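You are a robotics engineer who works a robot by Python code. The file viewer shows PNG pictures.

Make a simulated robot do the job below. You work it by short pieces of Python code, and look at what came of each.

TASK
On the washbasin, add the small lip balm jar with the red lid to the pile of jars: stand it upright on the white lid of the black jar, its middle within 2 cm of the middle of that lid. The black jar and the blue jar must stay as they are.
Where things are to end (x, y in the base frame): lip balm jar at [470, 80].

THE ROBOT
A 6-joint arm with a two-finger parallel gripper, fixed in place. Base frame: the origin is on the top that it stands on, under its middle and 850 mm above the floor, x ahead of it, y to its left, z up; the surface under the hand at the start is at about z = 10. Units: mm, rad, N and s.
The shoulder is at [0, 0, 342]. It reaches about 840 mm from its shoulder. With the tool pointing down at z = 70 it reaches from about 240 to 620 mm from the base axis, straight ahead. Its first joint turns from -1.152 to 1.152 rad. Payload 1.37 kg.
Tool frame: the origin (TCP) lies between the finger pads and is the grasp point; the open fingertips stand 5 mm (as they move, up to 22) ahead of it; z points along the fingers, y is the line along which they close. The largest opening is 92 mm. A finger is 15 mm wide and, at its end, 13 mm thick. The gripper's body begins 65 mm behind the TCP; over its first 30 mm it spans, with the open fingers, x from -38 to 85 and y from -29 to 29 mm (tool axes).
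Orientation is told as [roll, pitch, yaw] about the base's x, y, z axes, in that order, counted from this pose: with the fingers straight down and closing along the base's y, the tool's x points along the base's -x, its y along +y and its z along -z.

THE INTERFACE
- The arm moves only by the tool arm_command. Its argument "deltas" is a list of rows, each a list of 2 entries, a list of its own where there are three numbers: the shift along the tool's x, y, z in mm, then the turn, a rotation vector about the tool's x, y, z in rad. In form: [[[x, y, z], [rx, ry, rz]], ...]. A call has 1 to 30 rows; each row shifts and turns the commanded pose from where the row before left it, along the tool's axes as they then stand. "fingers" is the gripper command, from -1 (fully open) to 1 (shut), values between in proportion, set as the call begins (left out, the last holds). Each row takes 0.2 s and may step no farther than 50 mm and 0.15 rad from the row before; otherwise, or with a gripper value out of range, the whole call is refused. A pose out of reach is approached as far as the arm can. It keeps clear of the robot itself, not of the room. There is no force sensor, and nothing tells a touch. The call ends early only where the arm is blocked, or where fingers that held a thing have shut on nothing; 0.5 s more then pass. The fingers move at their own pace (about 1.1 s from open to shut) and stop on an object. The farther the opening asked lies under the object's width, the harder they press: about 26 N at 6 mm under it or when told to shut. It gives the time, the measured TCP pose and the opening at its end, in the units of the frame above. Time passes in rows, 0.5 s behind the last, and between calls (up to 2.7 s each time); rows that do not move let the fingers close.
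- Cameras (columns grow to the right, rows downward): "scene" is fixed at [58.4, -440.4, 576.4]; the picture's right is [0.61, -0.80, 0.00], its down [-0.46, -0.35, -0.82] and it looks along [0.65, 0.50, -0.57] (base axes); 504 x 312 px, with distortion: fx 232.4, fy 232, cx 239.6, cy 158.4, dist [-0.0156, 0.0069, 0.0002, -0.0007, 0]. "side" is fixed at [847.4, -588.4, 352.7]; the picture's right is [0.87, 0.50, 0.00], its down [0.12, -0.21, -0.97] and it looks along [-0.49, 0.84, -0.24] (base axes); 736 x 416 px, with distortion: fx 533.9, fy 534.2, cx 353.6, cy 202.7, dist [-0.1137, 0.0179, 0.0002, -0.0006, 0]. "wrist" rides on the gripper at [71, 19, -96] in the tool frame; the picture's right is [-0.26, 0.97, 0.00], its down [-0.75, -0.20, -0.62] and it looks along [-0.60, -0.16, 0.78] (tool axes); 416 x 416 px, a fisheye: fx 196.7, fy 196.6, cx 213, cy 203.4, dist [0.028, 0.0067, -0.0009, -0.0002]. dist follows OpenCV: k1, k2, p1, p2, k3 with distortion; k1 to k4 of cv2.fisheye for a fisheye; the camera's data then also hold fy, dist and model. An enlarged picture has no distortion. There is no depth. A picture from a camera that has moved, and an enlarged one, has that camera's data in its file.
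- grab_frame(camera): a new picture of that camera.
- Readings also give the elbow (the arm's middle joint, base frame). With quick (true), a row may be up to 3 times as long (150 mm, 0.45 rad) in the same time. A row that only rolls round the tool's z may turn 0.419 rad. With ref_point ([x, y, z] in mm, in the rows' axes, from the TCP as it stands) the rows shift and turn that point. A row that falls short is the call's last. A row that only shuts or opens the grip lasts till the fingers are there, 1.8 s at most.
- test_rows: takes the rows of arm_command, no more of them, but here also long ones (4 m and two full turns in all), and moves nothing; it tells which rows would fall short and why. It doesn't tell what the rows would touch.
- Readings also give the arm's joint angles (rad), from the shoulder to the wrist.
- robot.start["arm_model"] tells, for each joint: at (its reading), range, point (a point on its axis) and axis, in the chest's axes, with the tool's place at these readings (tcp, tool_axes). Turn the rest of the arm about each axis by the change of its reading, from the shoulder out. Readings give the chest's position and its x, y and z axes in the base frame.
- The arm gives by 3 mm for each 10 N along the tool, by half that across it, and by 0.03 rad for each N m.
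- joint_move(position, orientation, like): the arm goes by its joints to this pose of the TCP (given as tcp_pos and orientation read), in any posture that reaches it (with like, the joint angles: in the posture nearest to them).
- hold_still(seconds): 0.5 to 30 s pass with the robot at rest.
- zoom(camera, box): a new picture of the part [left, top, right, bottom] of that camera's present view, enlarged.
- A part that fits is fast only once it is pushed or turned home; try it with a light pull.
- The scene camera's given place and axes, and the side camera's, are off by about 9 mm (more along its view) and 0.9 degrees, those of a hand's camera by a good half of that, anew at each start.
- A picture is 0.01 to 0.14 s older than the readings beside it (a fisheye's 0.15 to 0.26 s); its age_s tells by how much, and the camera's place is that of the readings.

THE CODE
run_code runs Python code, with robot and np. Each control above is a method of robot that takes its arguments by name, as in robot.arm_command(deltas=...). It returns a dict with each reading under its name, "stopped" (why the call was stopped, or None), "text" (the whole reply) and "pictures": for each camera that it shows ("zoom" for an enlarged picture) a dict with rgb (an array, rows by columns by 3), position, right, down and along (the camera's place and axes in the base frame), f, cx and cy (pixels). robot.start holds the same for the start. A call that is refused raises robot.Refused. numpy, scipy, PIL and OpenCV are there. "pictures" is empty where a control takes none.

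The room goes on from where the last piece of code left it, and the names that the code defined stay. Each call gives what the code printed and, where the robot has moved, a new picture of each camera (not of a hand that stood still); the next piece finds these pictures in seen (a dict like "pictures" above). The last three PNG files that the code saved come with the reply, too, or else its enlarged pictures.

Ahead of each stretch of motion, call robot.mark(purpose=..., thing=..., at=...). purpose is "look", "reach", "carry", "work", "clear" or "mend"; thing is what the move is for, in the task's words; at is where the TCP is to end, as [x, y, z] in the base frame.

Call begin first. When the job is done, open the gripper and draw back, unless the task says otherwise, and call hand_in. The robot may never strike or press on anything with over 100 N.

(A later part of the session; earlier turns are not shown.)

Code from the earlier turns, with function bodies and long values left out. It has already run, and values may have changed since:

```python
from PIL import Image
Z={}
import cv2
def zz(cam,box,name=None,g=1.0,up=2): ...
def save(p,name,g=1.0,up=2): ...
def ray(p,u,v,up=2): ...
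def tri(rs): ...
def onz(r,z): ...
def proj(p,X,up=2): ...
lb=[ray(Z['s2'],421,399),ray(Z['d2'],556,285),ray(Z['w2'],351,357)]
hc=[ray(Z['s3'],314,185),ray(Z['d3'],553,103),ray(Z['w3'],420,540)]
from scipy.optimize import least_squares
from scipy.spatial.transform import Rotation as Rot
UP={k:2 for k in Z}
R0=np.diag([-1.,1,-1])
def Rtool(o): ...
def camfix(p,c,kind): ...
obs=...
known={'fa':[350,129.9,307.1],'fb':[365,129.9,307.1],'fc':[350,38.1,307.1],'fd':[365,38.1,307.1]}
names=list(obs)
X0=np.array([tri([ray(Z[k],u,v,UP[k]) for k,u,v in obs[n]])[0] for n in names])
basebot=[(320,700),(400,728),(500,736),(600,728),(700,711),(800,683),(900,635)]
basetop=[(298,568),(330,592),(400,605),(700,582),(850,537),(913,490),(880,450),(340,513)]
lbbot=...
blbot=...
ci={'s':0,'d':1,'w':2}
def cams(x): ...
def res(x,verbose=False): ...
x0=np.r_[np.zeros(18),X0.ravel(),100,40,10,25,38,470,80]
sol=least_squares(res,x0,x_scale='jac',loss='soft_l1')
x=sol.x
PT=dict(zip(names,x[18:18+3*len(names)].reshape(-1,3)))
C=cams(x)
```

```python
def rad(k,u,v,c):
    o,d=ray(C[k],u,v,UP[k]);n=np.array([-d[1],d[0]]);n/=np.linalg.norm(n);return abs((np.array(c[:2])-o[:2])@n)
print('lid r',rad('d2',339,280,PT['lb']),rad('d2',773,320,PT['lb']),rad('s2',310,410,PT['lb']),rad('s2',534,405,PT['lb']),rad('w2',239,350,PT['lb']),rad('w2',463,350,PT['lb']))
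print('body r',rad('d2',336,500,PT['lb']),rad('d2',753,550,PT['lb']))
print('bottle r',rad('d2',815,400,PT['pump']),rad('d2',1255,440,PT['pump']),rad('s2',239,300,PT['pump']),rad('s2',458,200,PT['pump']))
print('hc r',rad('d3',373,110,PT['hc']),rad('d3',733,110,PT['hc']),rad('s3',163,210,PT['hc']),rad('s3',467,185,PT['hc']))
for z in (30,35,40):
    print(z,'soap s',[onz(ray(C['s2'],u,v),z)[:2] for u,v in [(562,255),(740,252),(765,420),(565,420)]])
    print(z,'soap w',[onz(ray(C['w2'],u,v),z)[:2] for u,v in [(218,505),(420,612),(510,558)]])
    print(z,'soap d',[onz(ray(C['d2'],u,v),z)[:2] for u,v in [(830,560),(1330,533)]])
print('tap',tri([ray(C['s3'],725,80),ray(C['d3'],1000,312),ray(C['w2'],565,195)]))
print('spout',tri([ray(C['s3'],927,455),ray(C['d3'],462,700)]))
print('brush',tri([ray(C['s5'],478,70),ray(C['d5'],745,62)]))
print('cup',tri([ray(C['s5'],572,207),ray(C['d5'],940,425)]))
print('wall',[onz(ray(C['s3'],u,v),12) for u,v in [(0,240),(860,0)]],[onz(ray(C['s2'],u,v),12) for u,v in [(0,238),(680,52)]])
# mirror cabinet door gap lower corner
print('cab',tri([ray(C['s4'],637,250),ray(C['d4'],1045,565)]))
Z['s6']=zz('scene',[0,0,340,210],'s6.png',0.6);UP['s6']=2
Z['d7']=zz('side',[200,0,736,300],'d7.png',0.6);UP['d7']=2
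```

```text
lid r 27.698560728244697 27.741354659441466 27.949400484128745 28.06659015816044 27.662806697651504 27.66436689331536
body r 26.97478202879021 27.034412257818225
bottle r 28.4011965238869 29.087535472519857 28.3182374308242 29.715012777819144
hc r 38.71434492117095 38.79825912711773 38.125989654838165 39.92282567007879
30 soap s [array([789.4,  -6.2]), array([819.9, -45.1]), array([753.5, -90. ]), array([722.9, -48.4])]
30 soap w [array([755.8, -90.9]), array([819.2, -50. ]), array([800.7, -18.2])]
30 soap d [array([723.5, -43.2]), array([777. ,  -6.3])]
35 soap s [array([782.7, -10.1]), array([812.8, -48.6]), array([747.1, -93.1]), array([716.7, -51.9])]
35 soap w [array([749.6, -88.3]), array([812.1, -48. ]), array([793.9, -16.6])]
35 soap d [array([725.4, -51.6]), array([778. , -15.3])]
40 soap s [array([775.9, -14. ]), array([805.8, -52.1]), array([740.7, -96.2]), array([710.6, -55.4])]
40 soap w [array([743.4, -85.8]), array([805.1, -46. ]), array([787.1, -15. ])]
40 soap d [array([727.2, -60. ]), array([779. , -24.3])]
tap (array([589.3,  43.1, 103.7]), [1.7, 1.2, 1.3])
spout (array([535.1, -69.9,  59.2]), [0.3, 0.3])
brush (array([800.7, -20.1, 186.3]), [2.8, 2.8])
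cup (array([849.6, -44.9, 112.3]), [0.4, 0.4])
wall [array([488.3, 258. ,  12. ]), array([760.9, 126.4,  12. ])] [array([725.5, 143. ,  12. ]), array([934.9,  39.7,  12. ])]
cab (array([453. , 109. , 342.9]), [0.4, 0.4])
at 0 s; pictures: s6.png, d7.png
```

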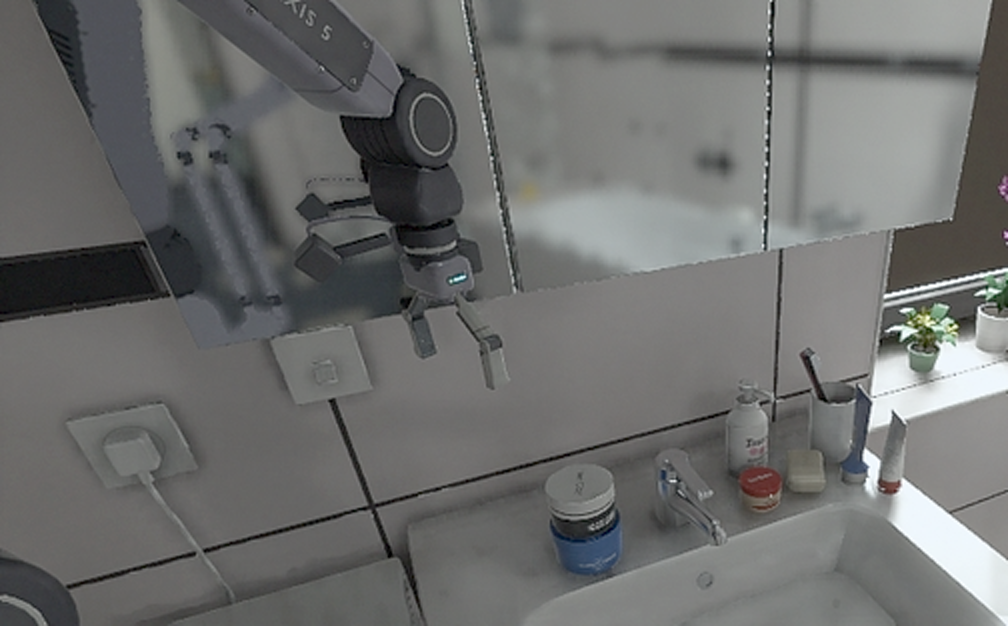

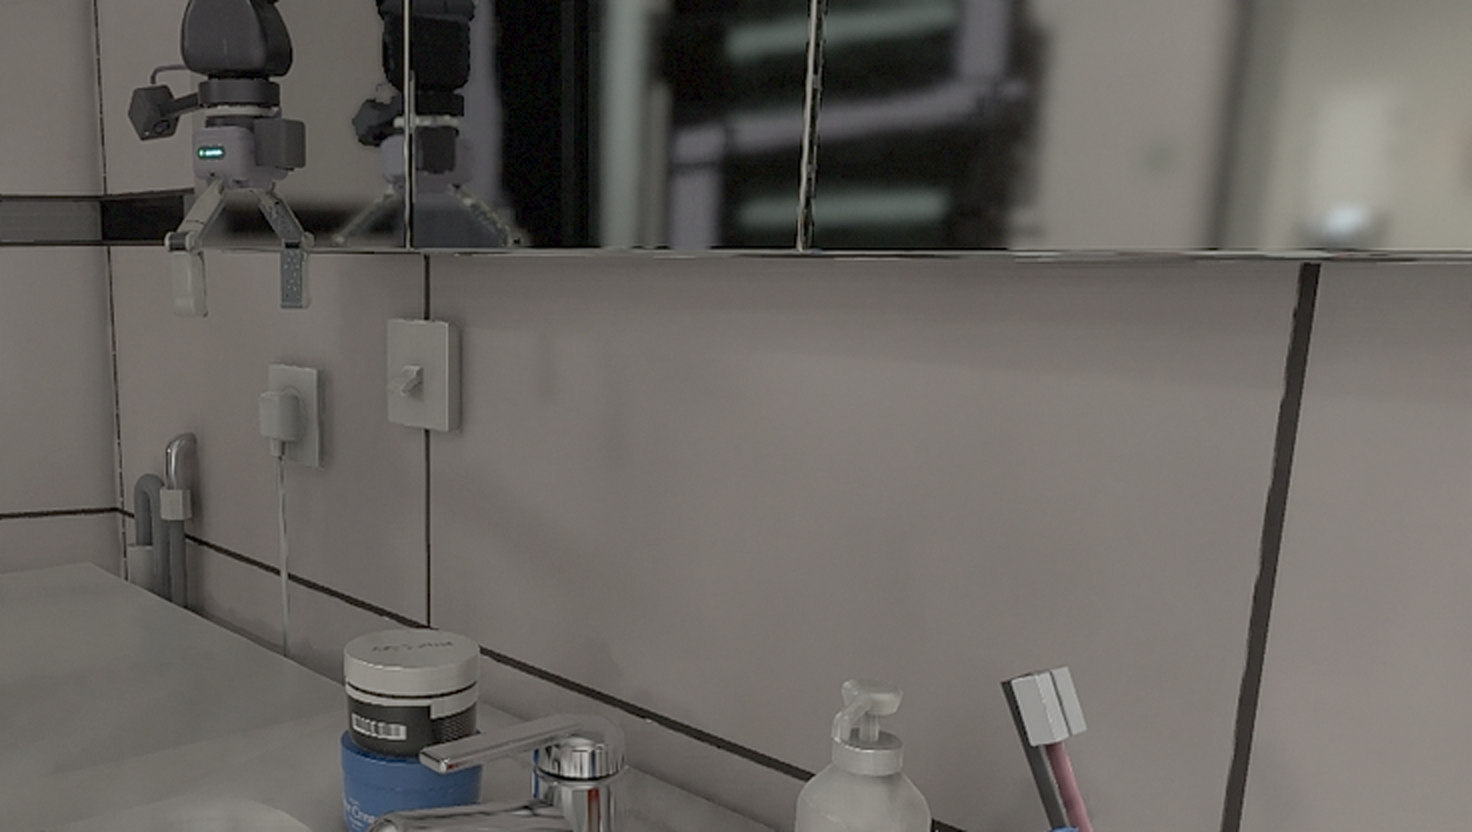

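```python
C=cams(x)
print('cab2',tri([ray(C['s6'],765,250),ray(C['d7'],804,250)]))
print('cabL',onz(ray(C['s6'],198,348),341),'cabR',onz(ray(C['s6'],952,219),341))
T0=np.array([357.5,84,312.1])
def totool(P): return R0.T@(P-T0)
cb=tri([ray(C['s6'],320,258),ray(C['d4'],383,210)]);print('cambox',totool(cb[0]),cb[1])
print('wrist cap',totool(tri([ray(C['s6'],430,124),ray(C['s6'],430,124),(np.array([357.8,83.6,506]),np.array([-.2275,.9738,0]))])[0]))
for nm,(u,v) in dict(j6L=(451,40),j6R=(744,60),ringL=(497,160),ringR=(709,160),boxR=(776,290),camL=(314,212)).items():
    o,d=ray(C['d4'],u,v);t=((T0-o)[:2]@d[:2])/(d[:2]@d[:2]);print(nm,round(rad('d4',u,v,T0),1),totool(o+t*d))
Z['s7']=zz('scene',[60,0,200,100],'s7.png',0.55);UP['s7']=2
```

```text
cab2 (array([701.6, -11.4, 343.7]), [0.7, 0.7])
cabL [214. 230. 341.] cabR [ 959.8 -127.8  341. ]
cambox [  78.1   19.7 -110.6] [0.7, 0.7]
wrist cap [  -6.1  -26.2 -192.7]
j6L 31.6 [  24.8  -19.6 -140.5]
j6R 30.9 [ -25.6   17.2 -137. ]
ringL 22.8 [  18.1  -14.  -116.2]
ringR 22.8 [ -18.8   12.9 -116.5]
boxR 36.7 [-30.6  20.3 -89.4]
camL 62.2 [  47.3  -40.3 -105. ]
at 0 s; pictures: s7.png
```

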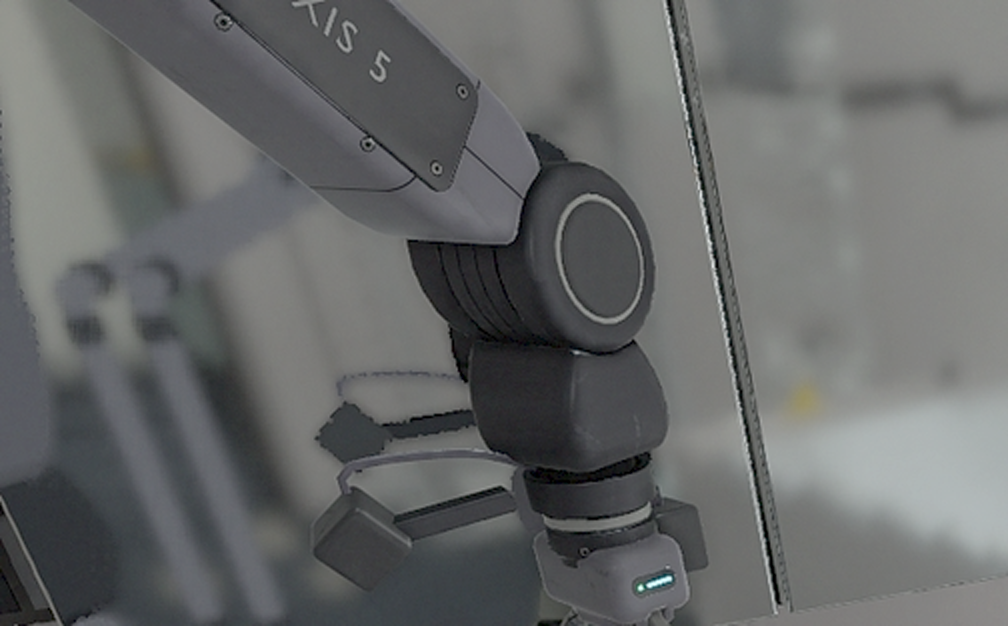

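```python
import itertools
def boxpts(c,h,A=np.eye(3),n=5):
    g=np.array(list(itertools.product(*[np.linspace(-1,1,n)]*3)));g=g[np.abs(g).max(1)>.99]
    return np.array(c)+(g*h)@A.T
Acam=np.array([[-0.26,0.97,0],[-0.75,-0.20,-0.62],[-0.60,-0.16,0.78]]).T
def hand(w):
    dy=42-(92-w)/2; tip=5+np.sqrt(61**2-dy**2)-np.sqrt(61**2-42**2)
    P={}
    f=[]
    for s in(-1,1):
        f.append(boxpts([0,s*(w/2+6.5),tip-18],[7.5,6.5,18]))
        k=np.array([0,s*(w/2+9),tip-41]);b=np.array([0,s*14,-72])
        for t in np.linspace(0,1,6): f.append(boxpts(k+(b-k)*t,[9,7,7],n=3))
    P['fing']=np.vstack(f)
    P['body']=np.vstack([boxpts([0,0,-85],[17,29,20]),boxpts([-27,0,-90],[12,14,20]),boxpts([0,0,-115],[23,23,15]),boxpts([0,0,-150],[29,29,23])])
    P['cam']=np.vstack([boxpts([78,20,-109],[16,16,16],Acam),boxpts([45,12,-112],[25,8,8])])
    return P
def sd_cyl(P,c,r,z0,z1):
    a=np.hypot(P[:,0]-c[0],P[:,1]-c[1])-r;b=np.maximum(z0-P[:,2],P[:,2]-z1)
    return np.minimum(np.maximum(a,b),0)+np.hypot(np.maximum(a,0),np.maximum(b,0))
def sd_cap(P,a,b,r):
    a=np.array(a,float);b=np.array(b,float);t=np.clip((P-a)@(b-a)/((b-a)@(b-a)),0,1)
    return np.linalg.norm(P-a-t[:,None]*(b-a),axis=1)-r
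def sd_box(P,c,h,yaw):
    Q=np.abs((P-c)@Rot.from_euler('z',yaw).as_matrix())-h
    return np.linalg.norm(np.maximum(Q,0),axis=1)+np.minimum(Q.max(1),0)
wy=np.radians(-25.8);nw=np.array([-np.sin(wy),np.cos(wy),0])
OB={'bottle':lambda P:np.minimum.reduce([sd_cyl(P,(733.5,28.6),29,0,120),sd_cyl(P,(733.5,28.6),14,0,156),sd_cap(P,(733.5,28.6,150),(729,-13,146),6)]),
'soap':lambda P:sd_box(P,np.array([769,-48,24]),np.array([39,26,13]),np.radians(34)),
'tap':lambda P:np.minimum.reduce([sd_cyl(P,(589,43),25,0,108),sd_cap(P,(589,43,103),(549,-41,109),11),sd_cap(P,(589,43,55),(535,-70,72),15)]),
'pile':lambda P:sd_cyl(P,(470,80.7),42,0,120),
'cab':lambda P:sd_box(P,np.array([577,49,640])+nw*75,np.array([420,75,301]),wy),
'brush':lambda P:sd_cap(P,(800,-20,186),(850,-45,60),15),
'tube':lambda P:np.minimum(sd_cap(P,(789,-127,150),(806,-107,12),18),sd_cap(P,(789,-127,150),(824,-87,150),6)),
'top':lambda P:P[:,2]-12}
def Rg(th,psi,flip):
    R=Rot.from_euler('z',psi,degrees=True).as_matrix()@Rot.from_euler('y',-th,degrees=True).as_matrix()@R0
    return R@Rot.from_euler('z',flip,degrees=True).as_matrix()
L1,L2=359.8,283.3
def armpts(p,R):
    W=p-194*R[:,2];S=np.array([0,0,342.]);d=W-S;D=np.linalg.norm(d)
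    if D>L1+L2: return W,None,D,None
    h=np.array([d[0],d[1],0]);h/=np.linalg.norm(h)
    el=np.arctan2(d[2],np.hypot(*d[:2]))+np.arccos((L1**2+D**2-L2**2)/(2*L1*D))
    E=S+L1*(np.cos(el)*h+np.array([0,0,np.sin(el)]))
    f=(W-E)/L2;a=np.array([-h[1],h[0],0]);a5=np.cross(f,R[:,2]);q5=np.arctan2(np.linalg.norm(a5),f@R[:,2]);a5/=np.linalg.norm(a5)
    q4=np.arctan2(np.cross(a,a5)@f,a@a5);q6=np.arctan2(np.cross(a5,R[:,1])@R[:,2],a5@R[:,1])
    return W,E,D,np.array([q4,q5,q6])
def clear(p,R,w,top=4):
    p=np.array(p,float);out=[]
    for hn,H in hand(w).items():
        P=p+H@R.T
        for on,f in OB.items(): out.append((round(float(f(P).min()),1),hn+'-'+on))
    W,E,D,q=armpts(p,R)
    if E is not None:
        P=W+np.linspace(0,1,15)[:,None]*(E-W)
        for on,f in OB.items(): out.append((round(float((f(P)-np.linspace(45,60,15)).min()),1),'arm-'+on))
    return sorted(out)[:top],round(D),None if q is None else [round(float(a),2) for a in q]
G=np.array([683,-29.7,38])
for flip in (0,180):
  for th in (25,30,35,45):
    for psi in ((25,35,45) if flip==0 else (5,12,20,28)):
        print(flip,th,psi,clear(G,Rg(th,psi,flip),72))
```

```text
0 25 25 ([(-2.5, 'cam-tap'), (11.3, 'fing-top'), (15.7, 'fing-soap'), (29.4, 'fing-bottle')], 625, [0.33, 0.75, -0.74])
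0 25 35 ([(9.0, 'fing-soap'), (11.3, 'fing-top'), (15.7, 'cam-tap'), (36.0, 'fing-bottle')], 634, [0.38, 0.88, -0.93])
0 25 45 ([(0.8, 'fing-soap'), (11.3, 'fing-top'), (28.4, 'cam-tap'), (40.9, 'fing-tap')], 644, None)
0 30 25 ([(-0.3, 'cam-tap'), (11.3, 'fing-top'), (15.0, 'fing-soap'), (28.7, 'fing-bottle')], 615, [0.48, 0.61, -0.9])
0 30 35 ([(4.2, 'cam-tap'), (8.4, 'fing-soap'), (11.3, 'fing-top'), (35.3, 'fing-bottle')], 625, [0.52, 0.75, -1.08])
0 30 45 ([(0.1, 'fing-soap'), (11.3, 'fing-top'), (23.1, 'cam-tap'), (40.9, 'fing-tap')], 637, [0.52, 0.94, -1.2])
0 35 25 ([(-11.9, 'cam-tap'), (11.3, 'fing-top'), (14.4, 'fing-soap'), (25.5, 'body-tap')], 605, [0.69, 0.5, -1.11])
0 35 35 ([(-3.9, 'cam-tap'), (7.8, 'fing-soap'), (11.3, 'fing-top'), (34.7, 'fing-bottle')], 617, [0.7, 0.67, -1.26])
0 35 45 ([(-0.5, 'fing-soap'), (11.3, 'fing-top'), (21.1, 'cam-tap'), (40.9, 'fing-tap')], 631, [0.67, 0.86, -1.34])
0 45 25 ([(-13.6, 'cam-tap'), (9.1, 'body-tap'), (11.7, 'fing-top'), (13.6, 'fing-soap')], 590, [1.29, 0.42, -1.71])
0 45 35 ([(0.4, 'cam-tap'), (6.9, 'fing-soap'), (11.7, 'fing-top'), (27.4, 'cam-top')], 604, [1.12, 0.6, -1.67])
0 45 45 ([(-1.3, 'fing-soap'), (11.7, 'fing-top'), (25.4, 'cam-tap'), (27.4, 'cam-top')], 622, [0.98, 0.8, -1.64])
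180 25 5 ([(11.3, 'fing-top'), (14.2, 'cam-bottle'), (14.5, 'fing-bottle'), (28.9, 'fing-soap')], 616, [0.11, 0.6, 2.92])
180 25 12 ([(9.8, 'cam-bottle'), (11.3, 'fing-top'), (20.4, 'fing-bottle'), (24.3, 'fing-soap')], 618, [0.2, 0.63, 2.72])
180 25 20 ([(6.0, 'cam-bottle'), (11.3, 'fing-top'), (19.0, 'fing-soap'), (26.3, 'fing-bottle')], 622, [0.29, 0.7, 2.51])
180 25 28 ([(4.6, 'cam-bottle'), (11.3, 'fing-top'), (13.7, 'fing-soap'), (31.4, 'fing-bottle')], 628, [0.35, 0.78, 2.34])
180 30 5 ([(11.3, 'fing-top'), (13.8, 'fing-bottle'), (20.5, 'cam-bottle'), (22.3, 'body-tap')], 603, [0.18, 0.43, 2.84])
180 30 12 ([(11.3, 'fing-top'), (17.9, 'cam-bottle'), (19.7, 'fing-bottle'), (23.6, 'fing-soap')], 606, [0.32, 0.47, 2.59])
180 30 20 ([(11.3, 'fing-top'), (15.8, 'cam-bottle'), (18.3, 'fing-soap'), (25.6, 'fing-bottle')], 611, [0.43, 0.55, 2.36])
180 30 28 ([(11.3, 'fing-top'), (13.1, 'fing-soap'), (14.8, 'cam-bottle'), (30.7, 'fing-bottle')], 617, [0.5, 0.65, 2.18])
180 35 5 ([(11.3, 'fing-top'), (13.2, 'fing-bottle'), (15.4, 'body-tap'), (27.8, 'fing-soap')], 592, [0.33, 0.28, 2.69])
180 35 12 ([(11.3, 'fing-top'), (17.6, 'body-tap'), (19.1, 'fing-bottle'), (23.1, 'fing-soap')], 595, [0.54, 0.34, 2.38])
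180 35 20 ([(11.3, 'fing-top'), (17.7, 'fing-soap'), (21.8, 'body-tap'), (25.0, 'fing-bottle')], 600, [0.66, 0.43, 2.14])
180 35 28 ([(11.3, 'fing-top'), (12.5, 'fing-soap'), (25.1, 'cam-bottle'), (28.1, 'body-tap')], 608, [0.7, 0.55, 1.98])
180 45 5 ([(-4.6, 'body-tap'), (10.2, 'arm-tap'), (11.7, 'fing-top'), (12.4, 'fing-bottle')], 573, [1.91, 0.12, 1.12])
180 45 12 ([(-2.2, 'body-tap'), (11.7, 'fing-top'), (12.4, 'arm-tap'), (18.2, 'fing-bottle')], 577, [1.59, 0.22, 1.32])
180 45 20 ([(3.1, 'body-tap'), (11.7, 'fing-top'), (16.9, 'fing-soap'), (19.3, 'arm-tap')], 584, [1.39, 0.34, 1.41])
180 45 28 ([(11.6, 'fing-soap'), (11.7, 'fing-top'), (14.3, 'body-tap'), (29.3, 'fing-bottle')], 594, [1.23, 0.47, 1.45])
at 0 s; pictures: none, as the robot has not moved
```

```python
TH,PSI=32,18
RG=Rg(TH,PSI,180)
def bez(Ps,t):
    Ps=[np.array(p,float) for p in Ps]
    while len(Ps)>1: Ps=[a+(b-a)*t for a,b in zip(Ps,Ps[1:])]
    return Ps[0]
def rows(p,R,path):
    out=[]
    for p2,R2 in path:
        out.append([[float(a) for a in R.T@(p2-p)],[float(a) for a in Rot.from_matrix(R.T@R2).as_rotvec()]]);p,R=p2,R2
    return out
PRE=G+np.array([-28,-11,68])
ax=np.array([np.sin(np.radians(PSI)),-np.cos(np.radians(PSI)),0])
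N=23
wts=np.array([.35,.7]+[1]*(N-5)+[.85,.6,.3]);S=np.cumsum(wts)/wts.sum()
path1=[]
for s in S:
    p=bez([T0,[365,-60,300],[520,-110,235],[625,-55,185],PRE],s)
    R=Rot.from_rotvec(ax*np.radians(TH)*s**1.3).as_matrix()@Rot.from_euler('z',(PSI-180)*s,degrees=True).as_matrix()@R0
    path1.append((p,R))
print(np.abs(path1[-1][1]-RG).max())
cur_p=np.array(robot.start['tcp_pos']);cur_R=Rtool(robot.start['orientation'])
r1=rows(cur_p,cur_R,path1)
print(clear(T0,R0,92))
for (p,R),r in zip(path1,r1): print(p,round(np.linalg.norm(r[0])),round(np.linalg.norm(r[1]),3),clear(p,R,80,2))
for t in np.linspace(0,1,6): print(clear(PRE+(G-PRE)*t,RG,74,3))
print(robot.test_rows(deltas=rows(cur_p,cur_R,path1+[(G,RG)]))['text'])
for psi in (18,30,40,50):
    print(psi,clear([470,80.7,146],Rg(TH,psi,180),56,4),clear([470,80.7,170],Rg(TH,psi,180),56,3))
```

```text
1.1102230246251565e-16
([(4.3, 'fing-cab'), (19.0, 'arm-cab'), (25.3, 'body-cab'), (54.7, 'cam-cab')], 402, [0.0, 0.94, 0.23])
[358.3  74.5 311.2] 10 0.047 ([(17.3, 'fing-cab'), (27.6, 'arm-cab')], 400, [0.0, 0.93, 0.25])
[361.2  56.4 308.9] 18 0.096 ([(31.5, 'fing-cab'), (43.9, 'arm-cab')], 397, [0.0, 0.91, 0.3])
[368.3  32.7 304.5] 25 0.137 ([(49.4, 'fing-cab'), (64.2, 'arm-cab')], 397, [0.01, 0.88, 0.36])
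[378.5  11.7 299. ] 24 0.137 ([(64.9, 'fing-cab'), (81.1, 'arm-cab')], 400, [0.02, 0.85, 0.43])
[391.3  -6.7 292.5] 23 0.137 ([(76.4, 'fing-cab'), (85.4, 'cam-cab')], 406, [0.03, 0.83, 0.5])
[406.2 -22.5 285.1] 23 0.138 ([(83.0, 'cam-cab'), (85.5, 'fing-cab')], 414, [0.05, 0.8, 0.58])
[422.9 -35.9 277.1] 23 0.138 ([(78.9, 'cam-cab'), (93.1, 'fing-cab')], 424, [0.06, 0.78, 0.67])
[440.9 -46.8 268.3] 23 0.138 ([(73.6, 'cam-cab'), (99.6, 'fing-cab')], 436, [0.09, 0.76, 0.77])
[459.7 -55.4 259.1] 23 0.138 ([(67.5, 'cam-cab'), (105.2, 'fing-cab')], 448, [0.11, 0.74, 0.87])
[479.2 -61.8 249.3] 23 0.139 ([(60.9, 'cam-cab'), (110.1, 'fing-cab')], 461, [0.13, 0.72, 0.98])
[498.9 -66.2 239.2] 23 0.139 ([(54.3, 'cam-cab'), (114.8, 'fing-cab')], 474, [0.15, 0.71, 1.09])
[518.5 -68.7 228.6] 22 0.139 ([(48.2, 'cam-cab'), (110.4, 'fing-tap')], 487, [0.18, 0.69, 1.2])
[537.7 -69.5 217.7] 22 0.139 ([(42.7, 'cam-cab'), (91.7, 'fing-tap')], 499, [0.2, 0.68, 1.32])
[556.3 -68.8 206.5] 22 0.139 ([(37.8, 'cam-cab'), (72.6, 'fing-tap')], 511, [0.23, 0.66, 1.44])
[574.  -66.8 195. ] 21 0.139 ([(33.2, 'cam-cab'), (55.0, 'fing-tap')], 522, [0.26, 0.64, 1.56])
[590.6 -63.8 183.1] 21 0.139 ([(32.8, 'cam-cab'), (38.7, 'fing-tap')], 532, [0.29, 0.62, 1.68])
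[605.8 -60.  170.9] 20 0.14 ([(29.2, 'fing-tap'), (36.5, 'cam-cab')], 541, [0.32, 0.6, 1.79])
[619.5 -55.7 158.2] 19 0.14 ([(25.2, 'fing-tap'), (43.3, 'cam-cab')], 548, [0.35, 0.57, 1.9])
[631.6 -51.2 145.1] 18 0.14 ([(26.8, 'fing-tap'), (52.6, 'cam-cab')], 555, [0.4, 0.54, 2.01])
[641.8 -46.9 131.5] 18 0.14 ([(28.5, 'fing-tap'), (61.8, 'body-tap')], 560, [0.45, 0.5, 2.1])
[649.  -43.6 119.4] 14 0.119 ([(27.9, 'fing-tap'), (50.0, 'body-tap')], 564, [0.5, 0.47, 2.17])
[653.2 -41.6 110.5] 10 0.084 ([(27.5, 'fing-tap'), (42.7, 'body-tap')], 566, [0.55, 0.44, 2.21])
[655.  -40.7 106. ] 5 0.042 ([(25.9, 'fing-tap'), (39.3, 'body-tap')], 566, [0.57, 0.43, 2.23])
([(27.8, 'fing-tap'), (39.3, 'body-tap'), (54.3, 'fing-bottle')], 566, [0.57, 0.43, 2.23])
([(26.1, 'fing-tap'), (34.3, 'body-tap'), (48.3, 'fing-bottle')], 574, [0.56, 0.43, 2.24])
([(26.3, 'fing-tap'), (32.2, 'body-tap'), (42.3, 'fing-bottle')], 581, [0.55, 0.44, 2.26])
([(28.9, 'fing-tap'), (30.5, 'body-tap'), (36.3, 'fing-bottle')], 589, [0.53, 0.45, 2.28])
([(25.4, 'fing-top'), (27.2, 'fing-soap'), (28.4, 'body-tap')], 597, [0.51, 0.46, 2.31])
([(11.8, 'fing-top'), (20.0, 'fing-soap'), (20.2, 'cam-bottle')], 605, [0.49, 0.48, 2.34])
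every row is in reach
18 ([(7.7, 'fing-pile'), (43.5, 'cam-cab'), (47.6, 'arm-cab'), (53.4, 'body-cab')], 377, [2.66, 0.21, 0.32]) ([(20.2, 'cam-cab'), (31.7, 'fing-pile'), (42.7, 'body-cab')], 376, [2.48, 0.16, 0.5])
30 ([(7.7, 'fing-pile'), (42.7, 'cam-cab'), (61.2, 'arm-cab'), (65.0, 'body-cab')], 383, [2.07, 0.26, 0.67]) ([(19.2, 'cam-cab'), (31.7, 'fing-pile'), (54.0, 'body-cab')], 382, [1.86, 0.24, 0.89])
40 ([(7.7, 'fing-pile'), (42.2, 'cam-cab'), (63.8, 'fing-tap'), (69.9, 'arm-cab')], 393, [1.71, 0.33, 0.84]) ([(18.5, 'cam-cab'), (31.7, 'fing-pile'), (62.1, 'body-cab')], 392, [1.54, 0.33, 1.02])
50 ([(7.7, 'fing-pile'), (41.9, 'cam-cab'), (62.6, 'fing-tap'), (70.6, 'body-pile')], 405, [1.43, 0.42, 0.94]) ([(18.4, 'cam-cab'), (31.7, 'fing-pile'), (68.5, 'body-cab')], 404, [1.31, 0.43, 1.07])
at 0 s; pictures: scene, wrist, side
```

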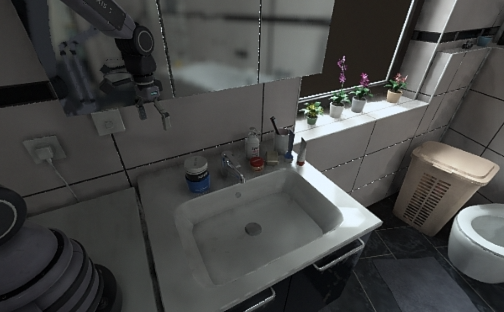

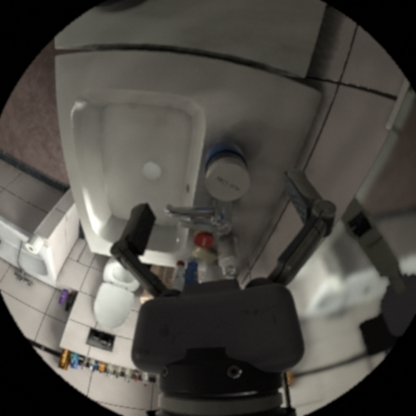

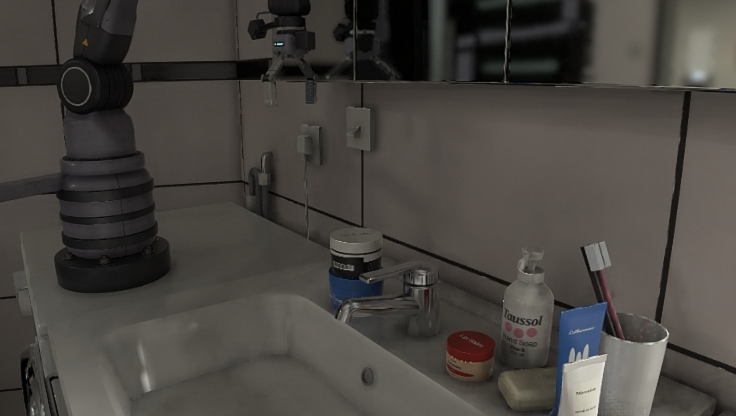

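```python
robot.mark(purpose='reach',thing='lip balm jar',at=[float(a) for a in G])
r=robot.arm_command(deltas=r1,fingers=-0.63)
print(r['text'])
cmd_p,cmd_R=path1[-1]
print(cmd_p, np.degrees(Rot.from_matrix(Rtool(r['orientation'])@cmd_R.T).as_rotvec()))
```

```text
time: 5.2
tcp_pos: [655.8, -39.5, 106.1]
orientation: [0.004, 0.559, -2.824]
grip_width: 74.9
joint angles: [0.129, 1.182, 0.0, 1.183, 0.728, 0.346, 2.059]
elbow: [338.4, -47.7, 452.0]
joints allow a turn about the tool's z of: [0.873, -5.061]
chest position: [-0.4, 0.2, 342.3]
chest axes: [[1.0, 0.0, 0.0], [0.0, 1.0, 0.0], [0.0, 0.0, 1.0]]
[655.  -40.7 106. ] [-0.2 -0.1  0.1]
at 5 s; pictures: scene, wrist, side
```

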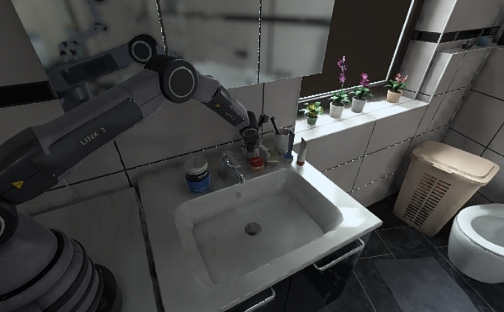

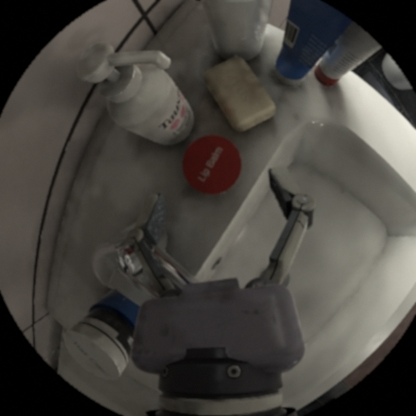

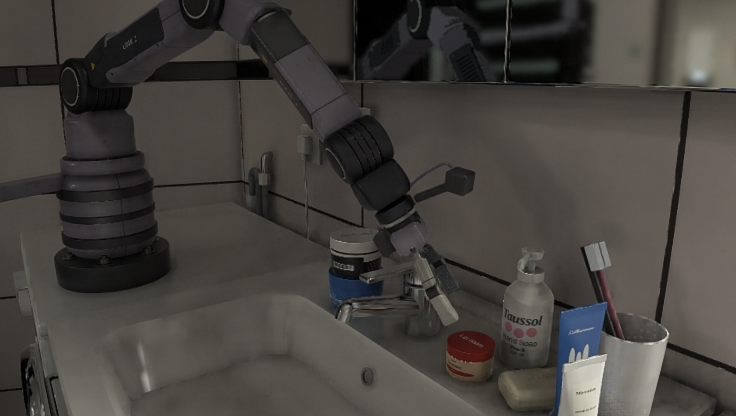

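```python
def Zn(k,cam,box,g=0.6):
    Z[k]=zz(cam,box);UP[k]=2
    C[k]=camfix(Z[k],x[6*ci[k[0]]:6*ci[k[0]]+6],0)
def draw(k,pts,g=0.6):
    im=(np.clip(Z[k]['rgb']/255.,0,1)**g*255).astype(np.uint8)
    im=cv2.resize(im,None,fx=2,fy=2,interpolation=cv2.INTER_CUBIC)
    for P in pts:
        u,v=proj(C[k],P);cv2.circle(im,(int(round(u)),int(round(v))),2,(0,255,0),-1)
    Image.fromarray(im).save(k+'.png')
def circ(c,r,n=24): return [np.array(c)+r*np.array([np.cos(a),np.sin(a),0]) for a in np.linspace(0,2*np.pi,n,endpoint=False)]
Zn('w5','wrist',[120,60,310,250]);Zn('d8','side',[360,220,560,400]);Zn('s8','scene',[215,115,305,180])
p=np.array(r['tcp_pos']);R=Rtool(r['orientation']);w=r['grip_width']
pre_read=(p,R,w)
tips=[p+R@np.array([a,b*w/2,12]) for a in(-7.5,7.5) for b in(-1,1)]
for k in('w5','d8','s8'): draw(k,tips+circ(PT['lb'],27.7)+[PT['noz']])
im=Z['w5']['rgb'].astype(int)
m=((im[...,0]>1.6*im[...,1])&(im[...,0]>35)).astype(np.uint8)
cn=max(cv2.findContours(m,cv2.RETR_EXTERNAL,cv2.CHAIN_APPROX_NONE)[0],key=cv2.contourArea)[:,0]
def fitc(P):
    A=np.c_[2*P[:,:2],np.ones(len(P))];s=np.linalg.lstsq(A,(P[:,:2]**2).sum(1),rcond=None)[0];return s[:2],np.sqrt(s[2]+s[:2]@s[:2])
for z in(48,51,54): print(z,fitc(np.array([onz(ray(C['w5'],u,v,1),z) for u,v in cn])))
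```

```text
48 (array([680.9, -26.2]), np.float64(27.239312691271135))
51 (array([680.7, -26.6]), np.float64(26.781442148736684))
54 (array([680.5, -27.1]), np.float64(26.323571606198147))
at 5 s; pictures: w5.png, d8.png, s8.png
```

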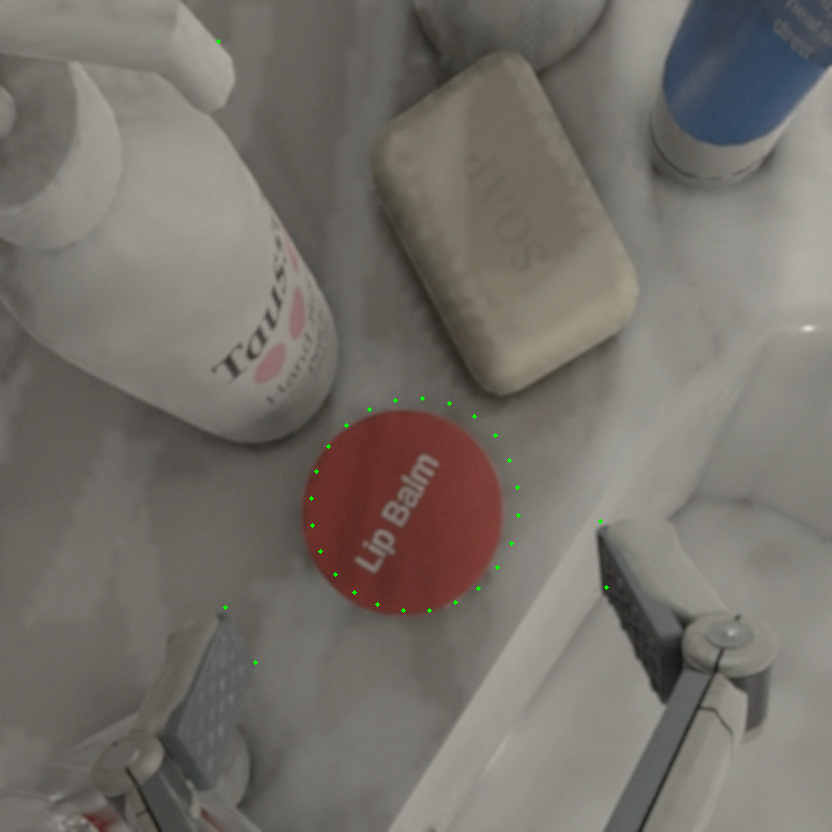

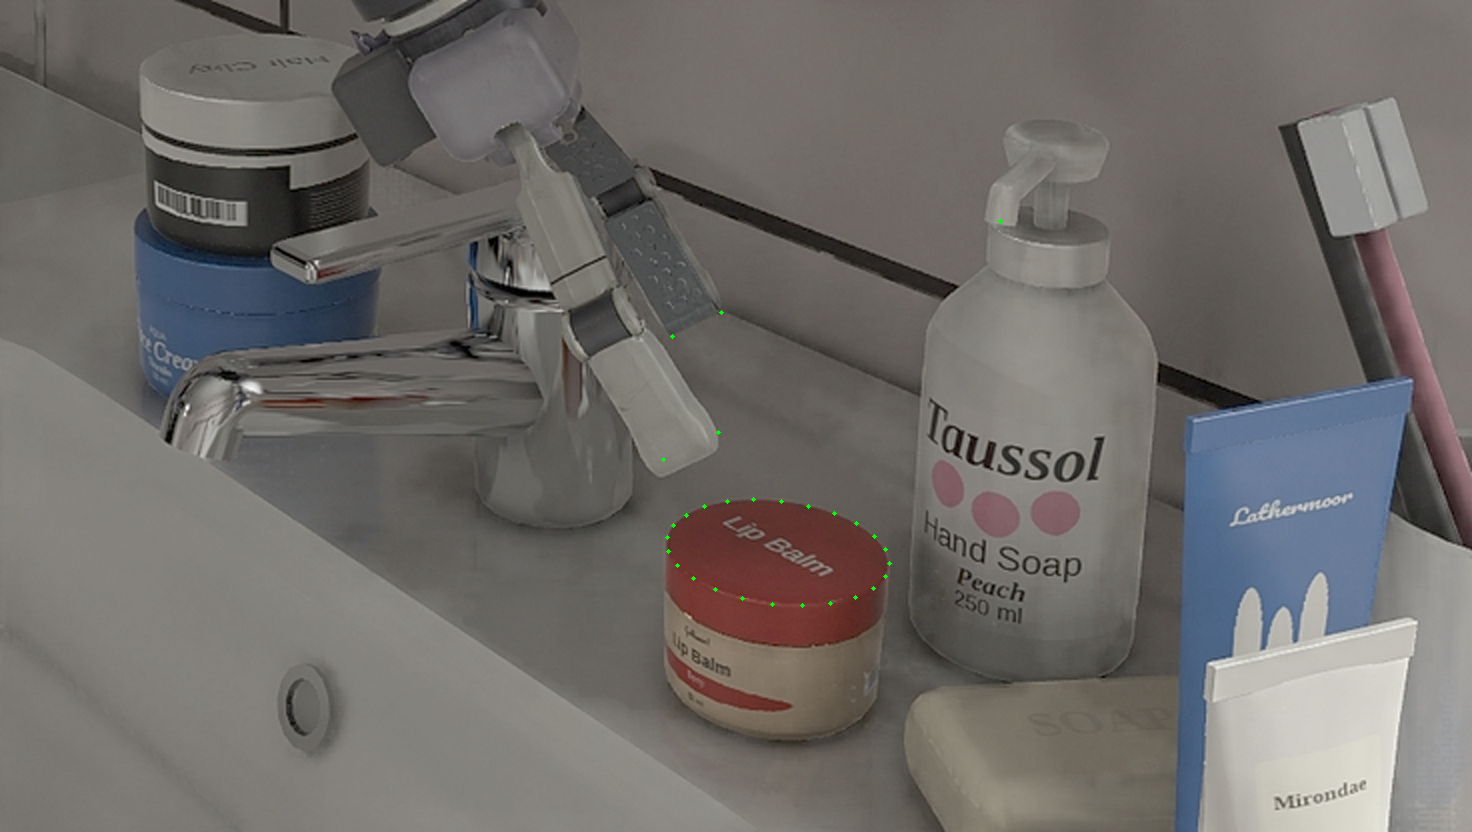

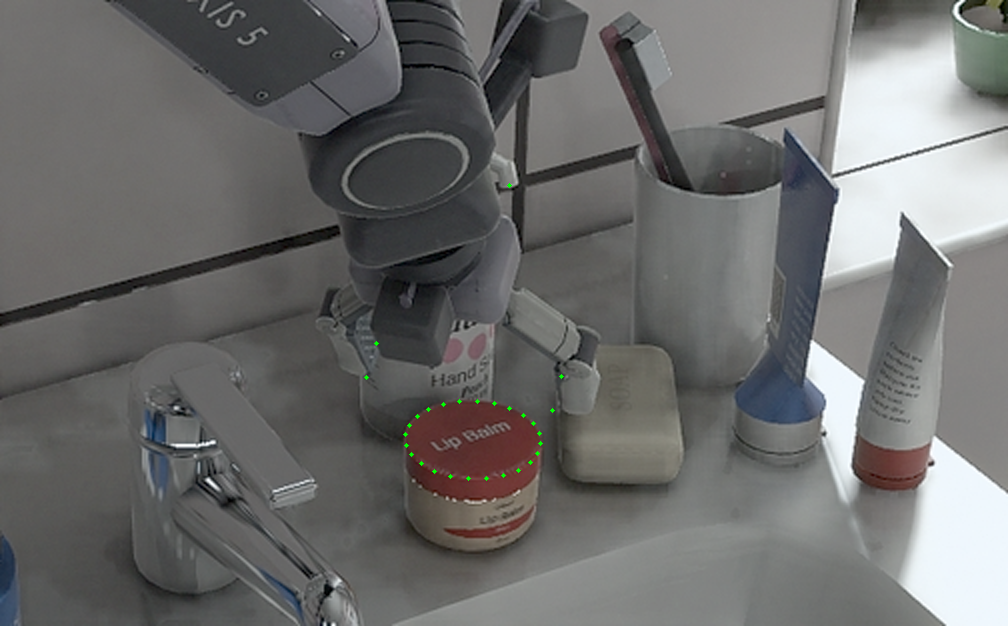

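```python
obs['lb'].append(('w5',402.5,512.5))
obs['lbL'].append(('w5',371,572));obs['lbm'].append(('w5',439,463))
obs['ga']=[('w5',222,614),('d8',720,312)];known['ga']=p+R@np.array([7.5,-w/2,12])
obs['gb']=[('w5',254,665),('d8',672,337)];known['gb']=p+R@np.array([-7.5,-w/2,12])
obs['gc']=[('w5',597,527),('d8',717,431)];known['gc']=p+R@np.array([7.5,w/2,12])
obs['noz'].append(('w5',212,62))
names=list(obs)
X0=np.array([PT[n] if n in PT else known[n] for n in names])
sol=least_squares(res,np.r_[x[:18],X0.ravel(),x[-7:]],x_scale='jac',loss='soft_l1')
res(sol.x,True);print()
x=sol.x
for i in range(3): print(x[6*i:6*i+3],np.degrees(x[6*i+3:6*i+6]))
PT=dict(zip(names,x[18:18+3*len(names)].reshape(-1,3)))
for n in ('lb','hc','noz','pump','lev2','ga','gb','gc'): print(n,PT[n],known.get(n))
print(x[-7:]);C=cams(x)
```

```text
lb s2 0.45; lb d2 0.2; lb w2 0.42; lb w5 0.21; hc s3 0.65; hc d3 0.25; hc w3 1.56; lbL s2 0.7; lbL d2 0.47; lbL w2 1.44; lbL w5 0.67; lbm s2 0.31; lbm d2 0.4; lbm w2 0.98; lbm w5 1.07; hcH s3 0.22; hcH d3 0.83; hcH w3 1.01; hcy s3 0.33; hcy d3 0.43; hcy w3 0.55; bt1 s5 0.21; bt1 d5 0.21; bt2 s5 0.06; bt2 d5 0.06; wt1 s5 0.28; wt1 d5 0.29; wt2 s5 0.04; wt2 d5 0.04; pump s5 0.34; pump d5 0.35; noz s5 0.18; noz d5 0.21; noz w2 0.32; noz w5 0.63; over s1 0.75; over d1 0.37; over w1 0.55; lev1 s3 0.79; lev1 d3 0.39; lev1 w2 0.3; lev2 s3 0.11; lev2 d3 0.08; lev2 w2 0.1; fa s4 0.19; fa d4 0.28; fa w4 0.19; fb s4 0.16; fb d4 0.35; fb w4 0.18; fc s4 0.19; fc w4 0.06; fd d4 0.31; fd w4 0.23; ga w5 0.23; ga d8 0.1; gb w5 0.02; gb d8 0.04; gc w5 0.05; gc d8 0.07; 
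[-10.4  -0.5   4.3] [ 0.4 -0.5  0.6]
[ 0.2  3.8 15.6] [0.6 0.3 0.4]
[-1.7 -0.3 -2.3] [ 0.6  0.4 -0.2]
lb [682.  -27.2  49.9] None
hc [468.4  82.2 118.7] None
noz [728.2 -11.1 141.7] None
pump [732.4  30.9 153. ] None
lev2 [555.9 -42.9 110.4] None
ga [655.6   0.4  99.7] [656.3   0.   99.8]
gb [644.2  -4.   91.8] [644.2  -3.9  91.8]
gc [679.1 -71.1 100.2] [679.5 -71.2 100. ]
[101.5  44.5  11.4  25.2  38.8 469.7  82.7]
at 5 s; pictures: none, as the robot has not moved
```

```python
G=np.array([681.5,-27.6,36])
print(clear(G,RG,75))
path2=[(cmd_p+(G-cmd_p)*s,RG) for s in (.12,.34,.58,.79,.93,1)]
robot.mark(purpose='reach',thing='lip balm jar',at=[float(a) for a in G])
r=robot.arm_command(deltas=rows(cmd_p,cmd_R,path2));cmd_p,cmd_R=path2[-1]
print(r['text'])
if r['stopped'] is None and np.linalg.norm(np.array(r['tcp_pos'])-G)<3.5:
    r=robot.arm_command(deltas=[[[0,0,0],[0,0,0]]],fingers=1)
    print(r['text'])
grasp_read=(np.array(r['tcp_pos']),Rtool(r['orientation']),r['grip_width'])
Zn('w6','wrist',[110,100,320,310]);Zn('d9','side',[400,270,560,400]);Zn('s9','scene',[225,125,295,180])
for k in('w6','d9','s9'): draw(k,circ(PT['lb'],27.5)+circ(PT['lb']-[0,0,38.5],25.2))
```

```text
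([(10.1, 'fing-top'), (19.6, 'cam-bottle'), (20.4, 'fing-soap'), (23.4, 'body-tap')], 604, [0.5, 0.47, 2.33])
time: 6.7
tcp_pos: [683.1, -27.8, 36.8]
orientation: [0.003, 0.556, -2.824]
grip_width: 74.9
joint angles: [0.101, 1.414, 0.0, 0.894, 0.613, 0.379, 2.203]
elbow: [355.7, -33.7, 368.8]
joints allow a turn about the tool's z of: [0.698, -5.236]
chest position: [-0.4, 0.2, 342.3]
chest axes: [[1.0, 0.0, 0.0], [0.0, 1.0, 0.0], [0.0, 0.0, 1.0]]
time: 8.0
tcp_pos: [683.1, -27.8, 37.2]
orientation: [0.002, 0.556, -2.826]
grip_width: 54.8
joint angles: [0.101, 1.414, 0.0, 0.894, 0.614, 0.38, 2.201]
elbow: [356.4, -36.4, 371.7]
joints allow a turn about the tool's z of: [0.698, -5.236]
chest position: [-0.4, 0.2, 342.3]
chest axes: [[1.0, 0.0, 0.0], [0.0, 1.0, 0.0], [0.0, 0.0, 1.0]]
at 8 s; pictures: scene, wrist, side, w6.png, d9.png, s9.png
```

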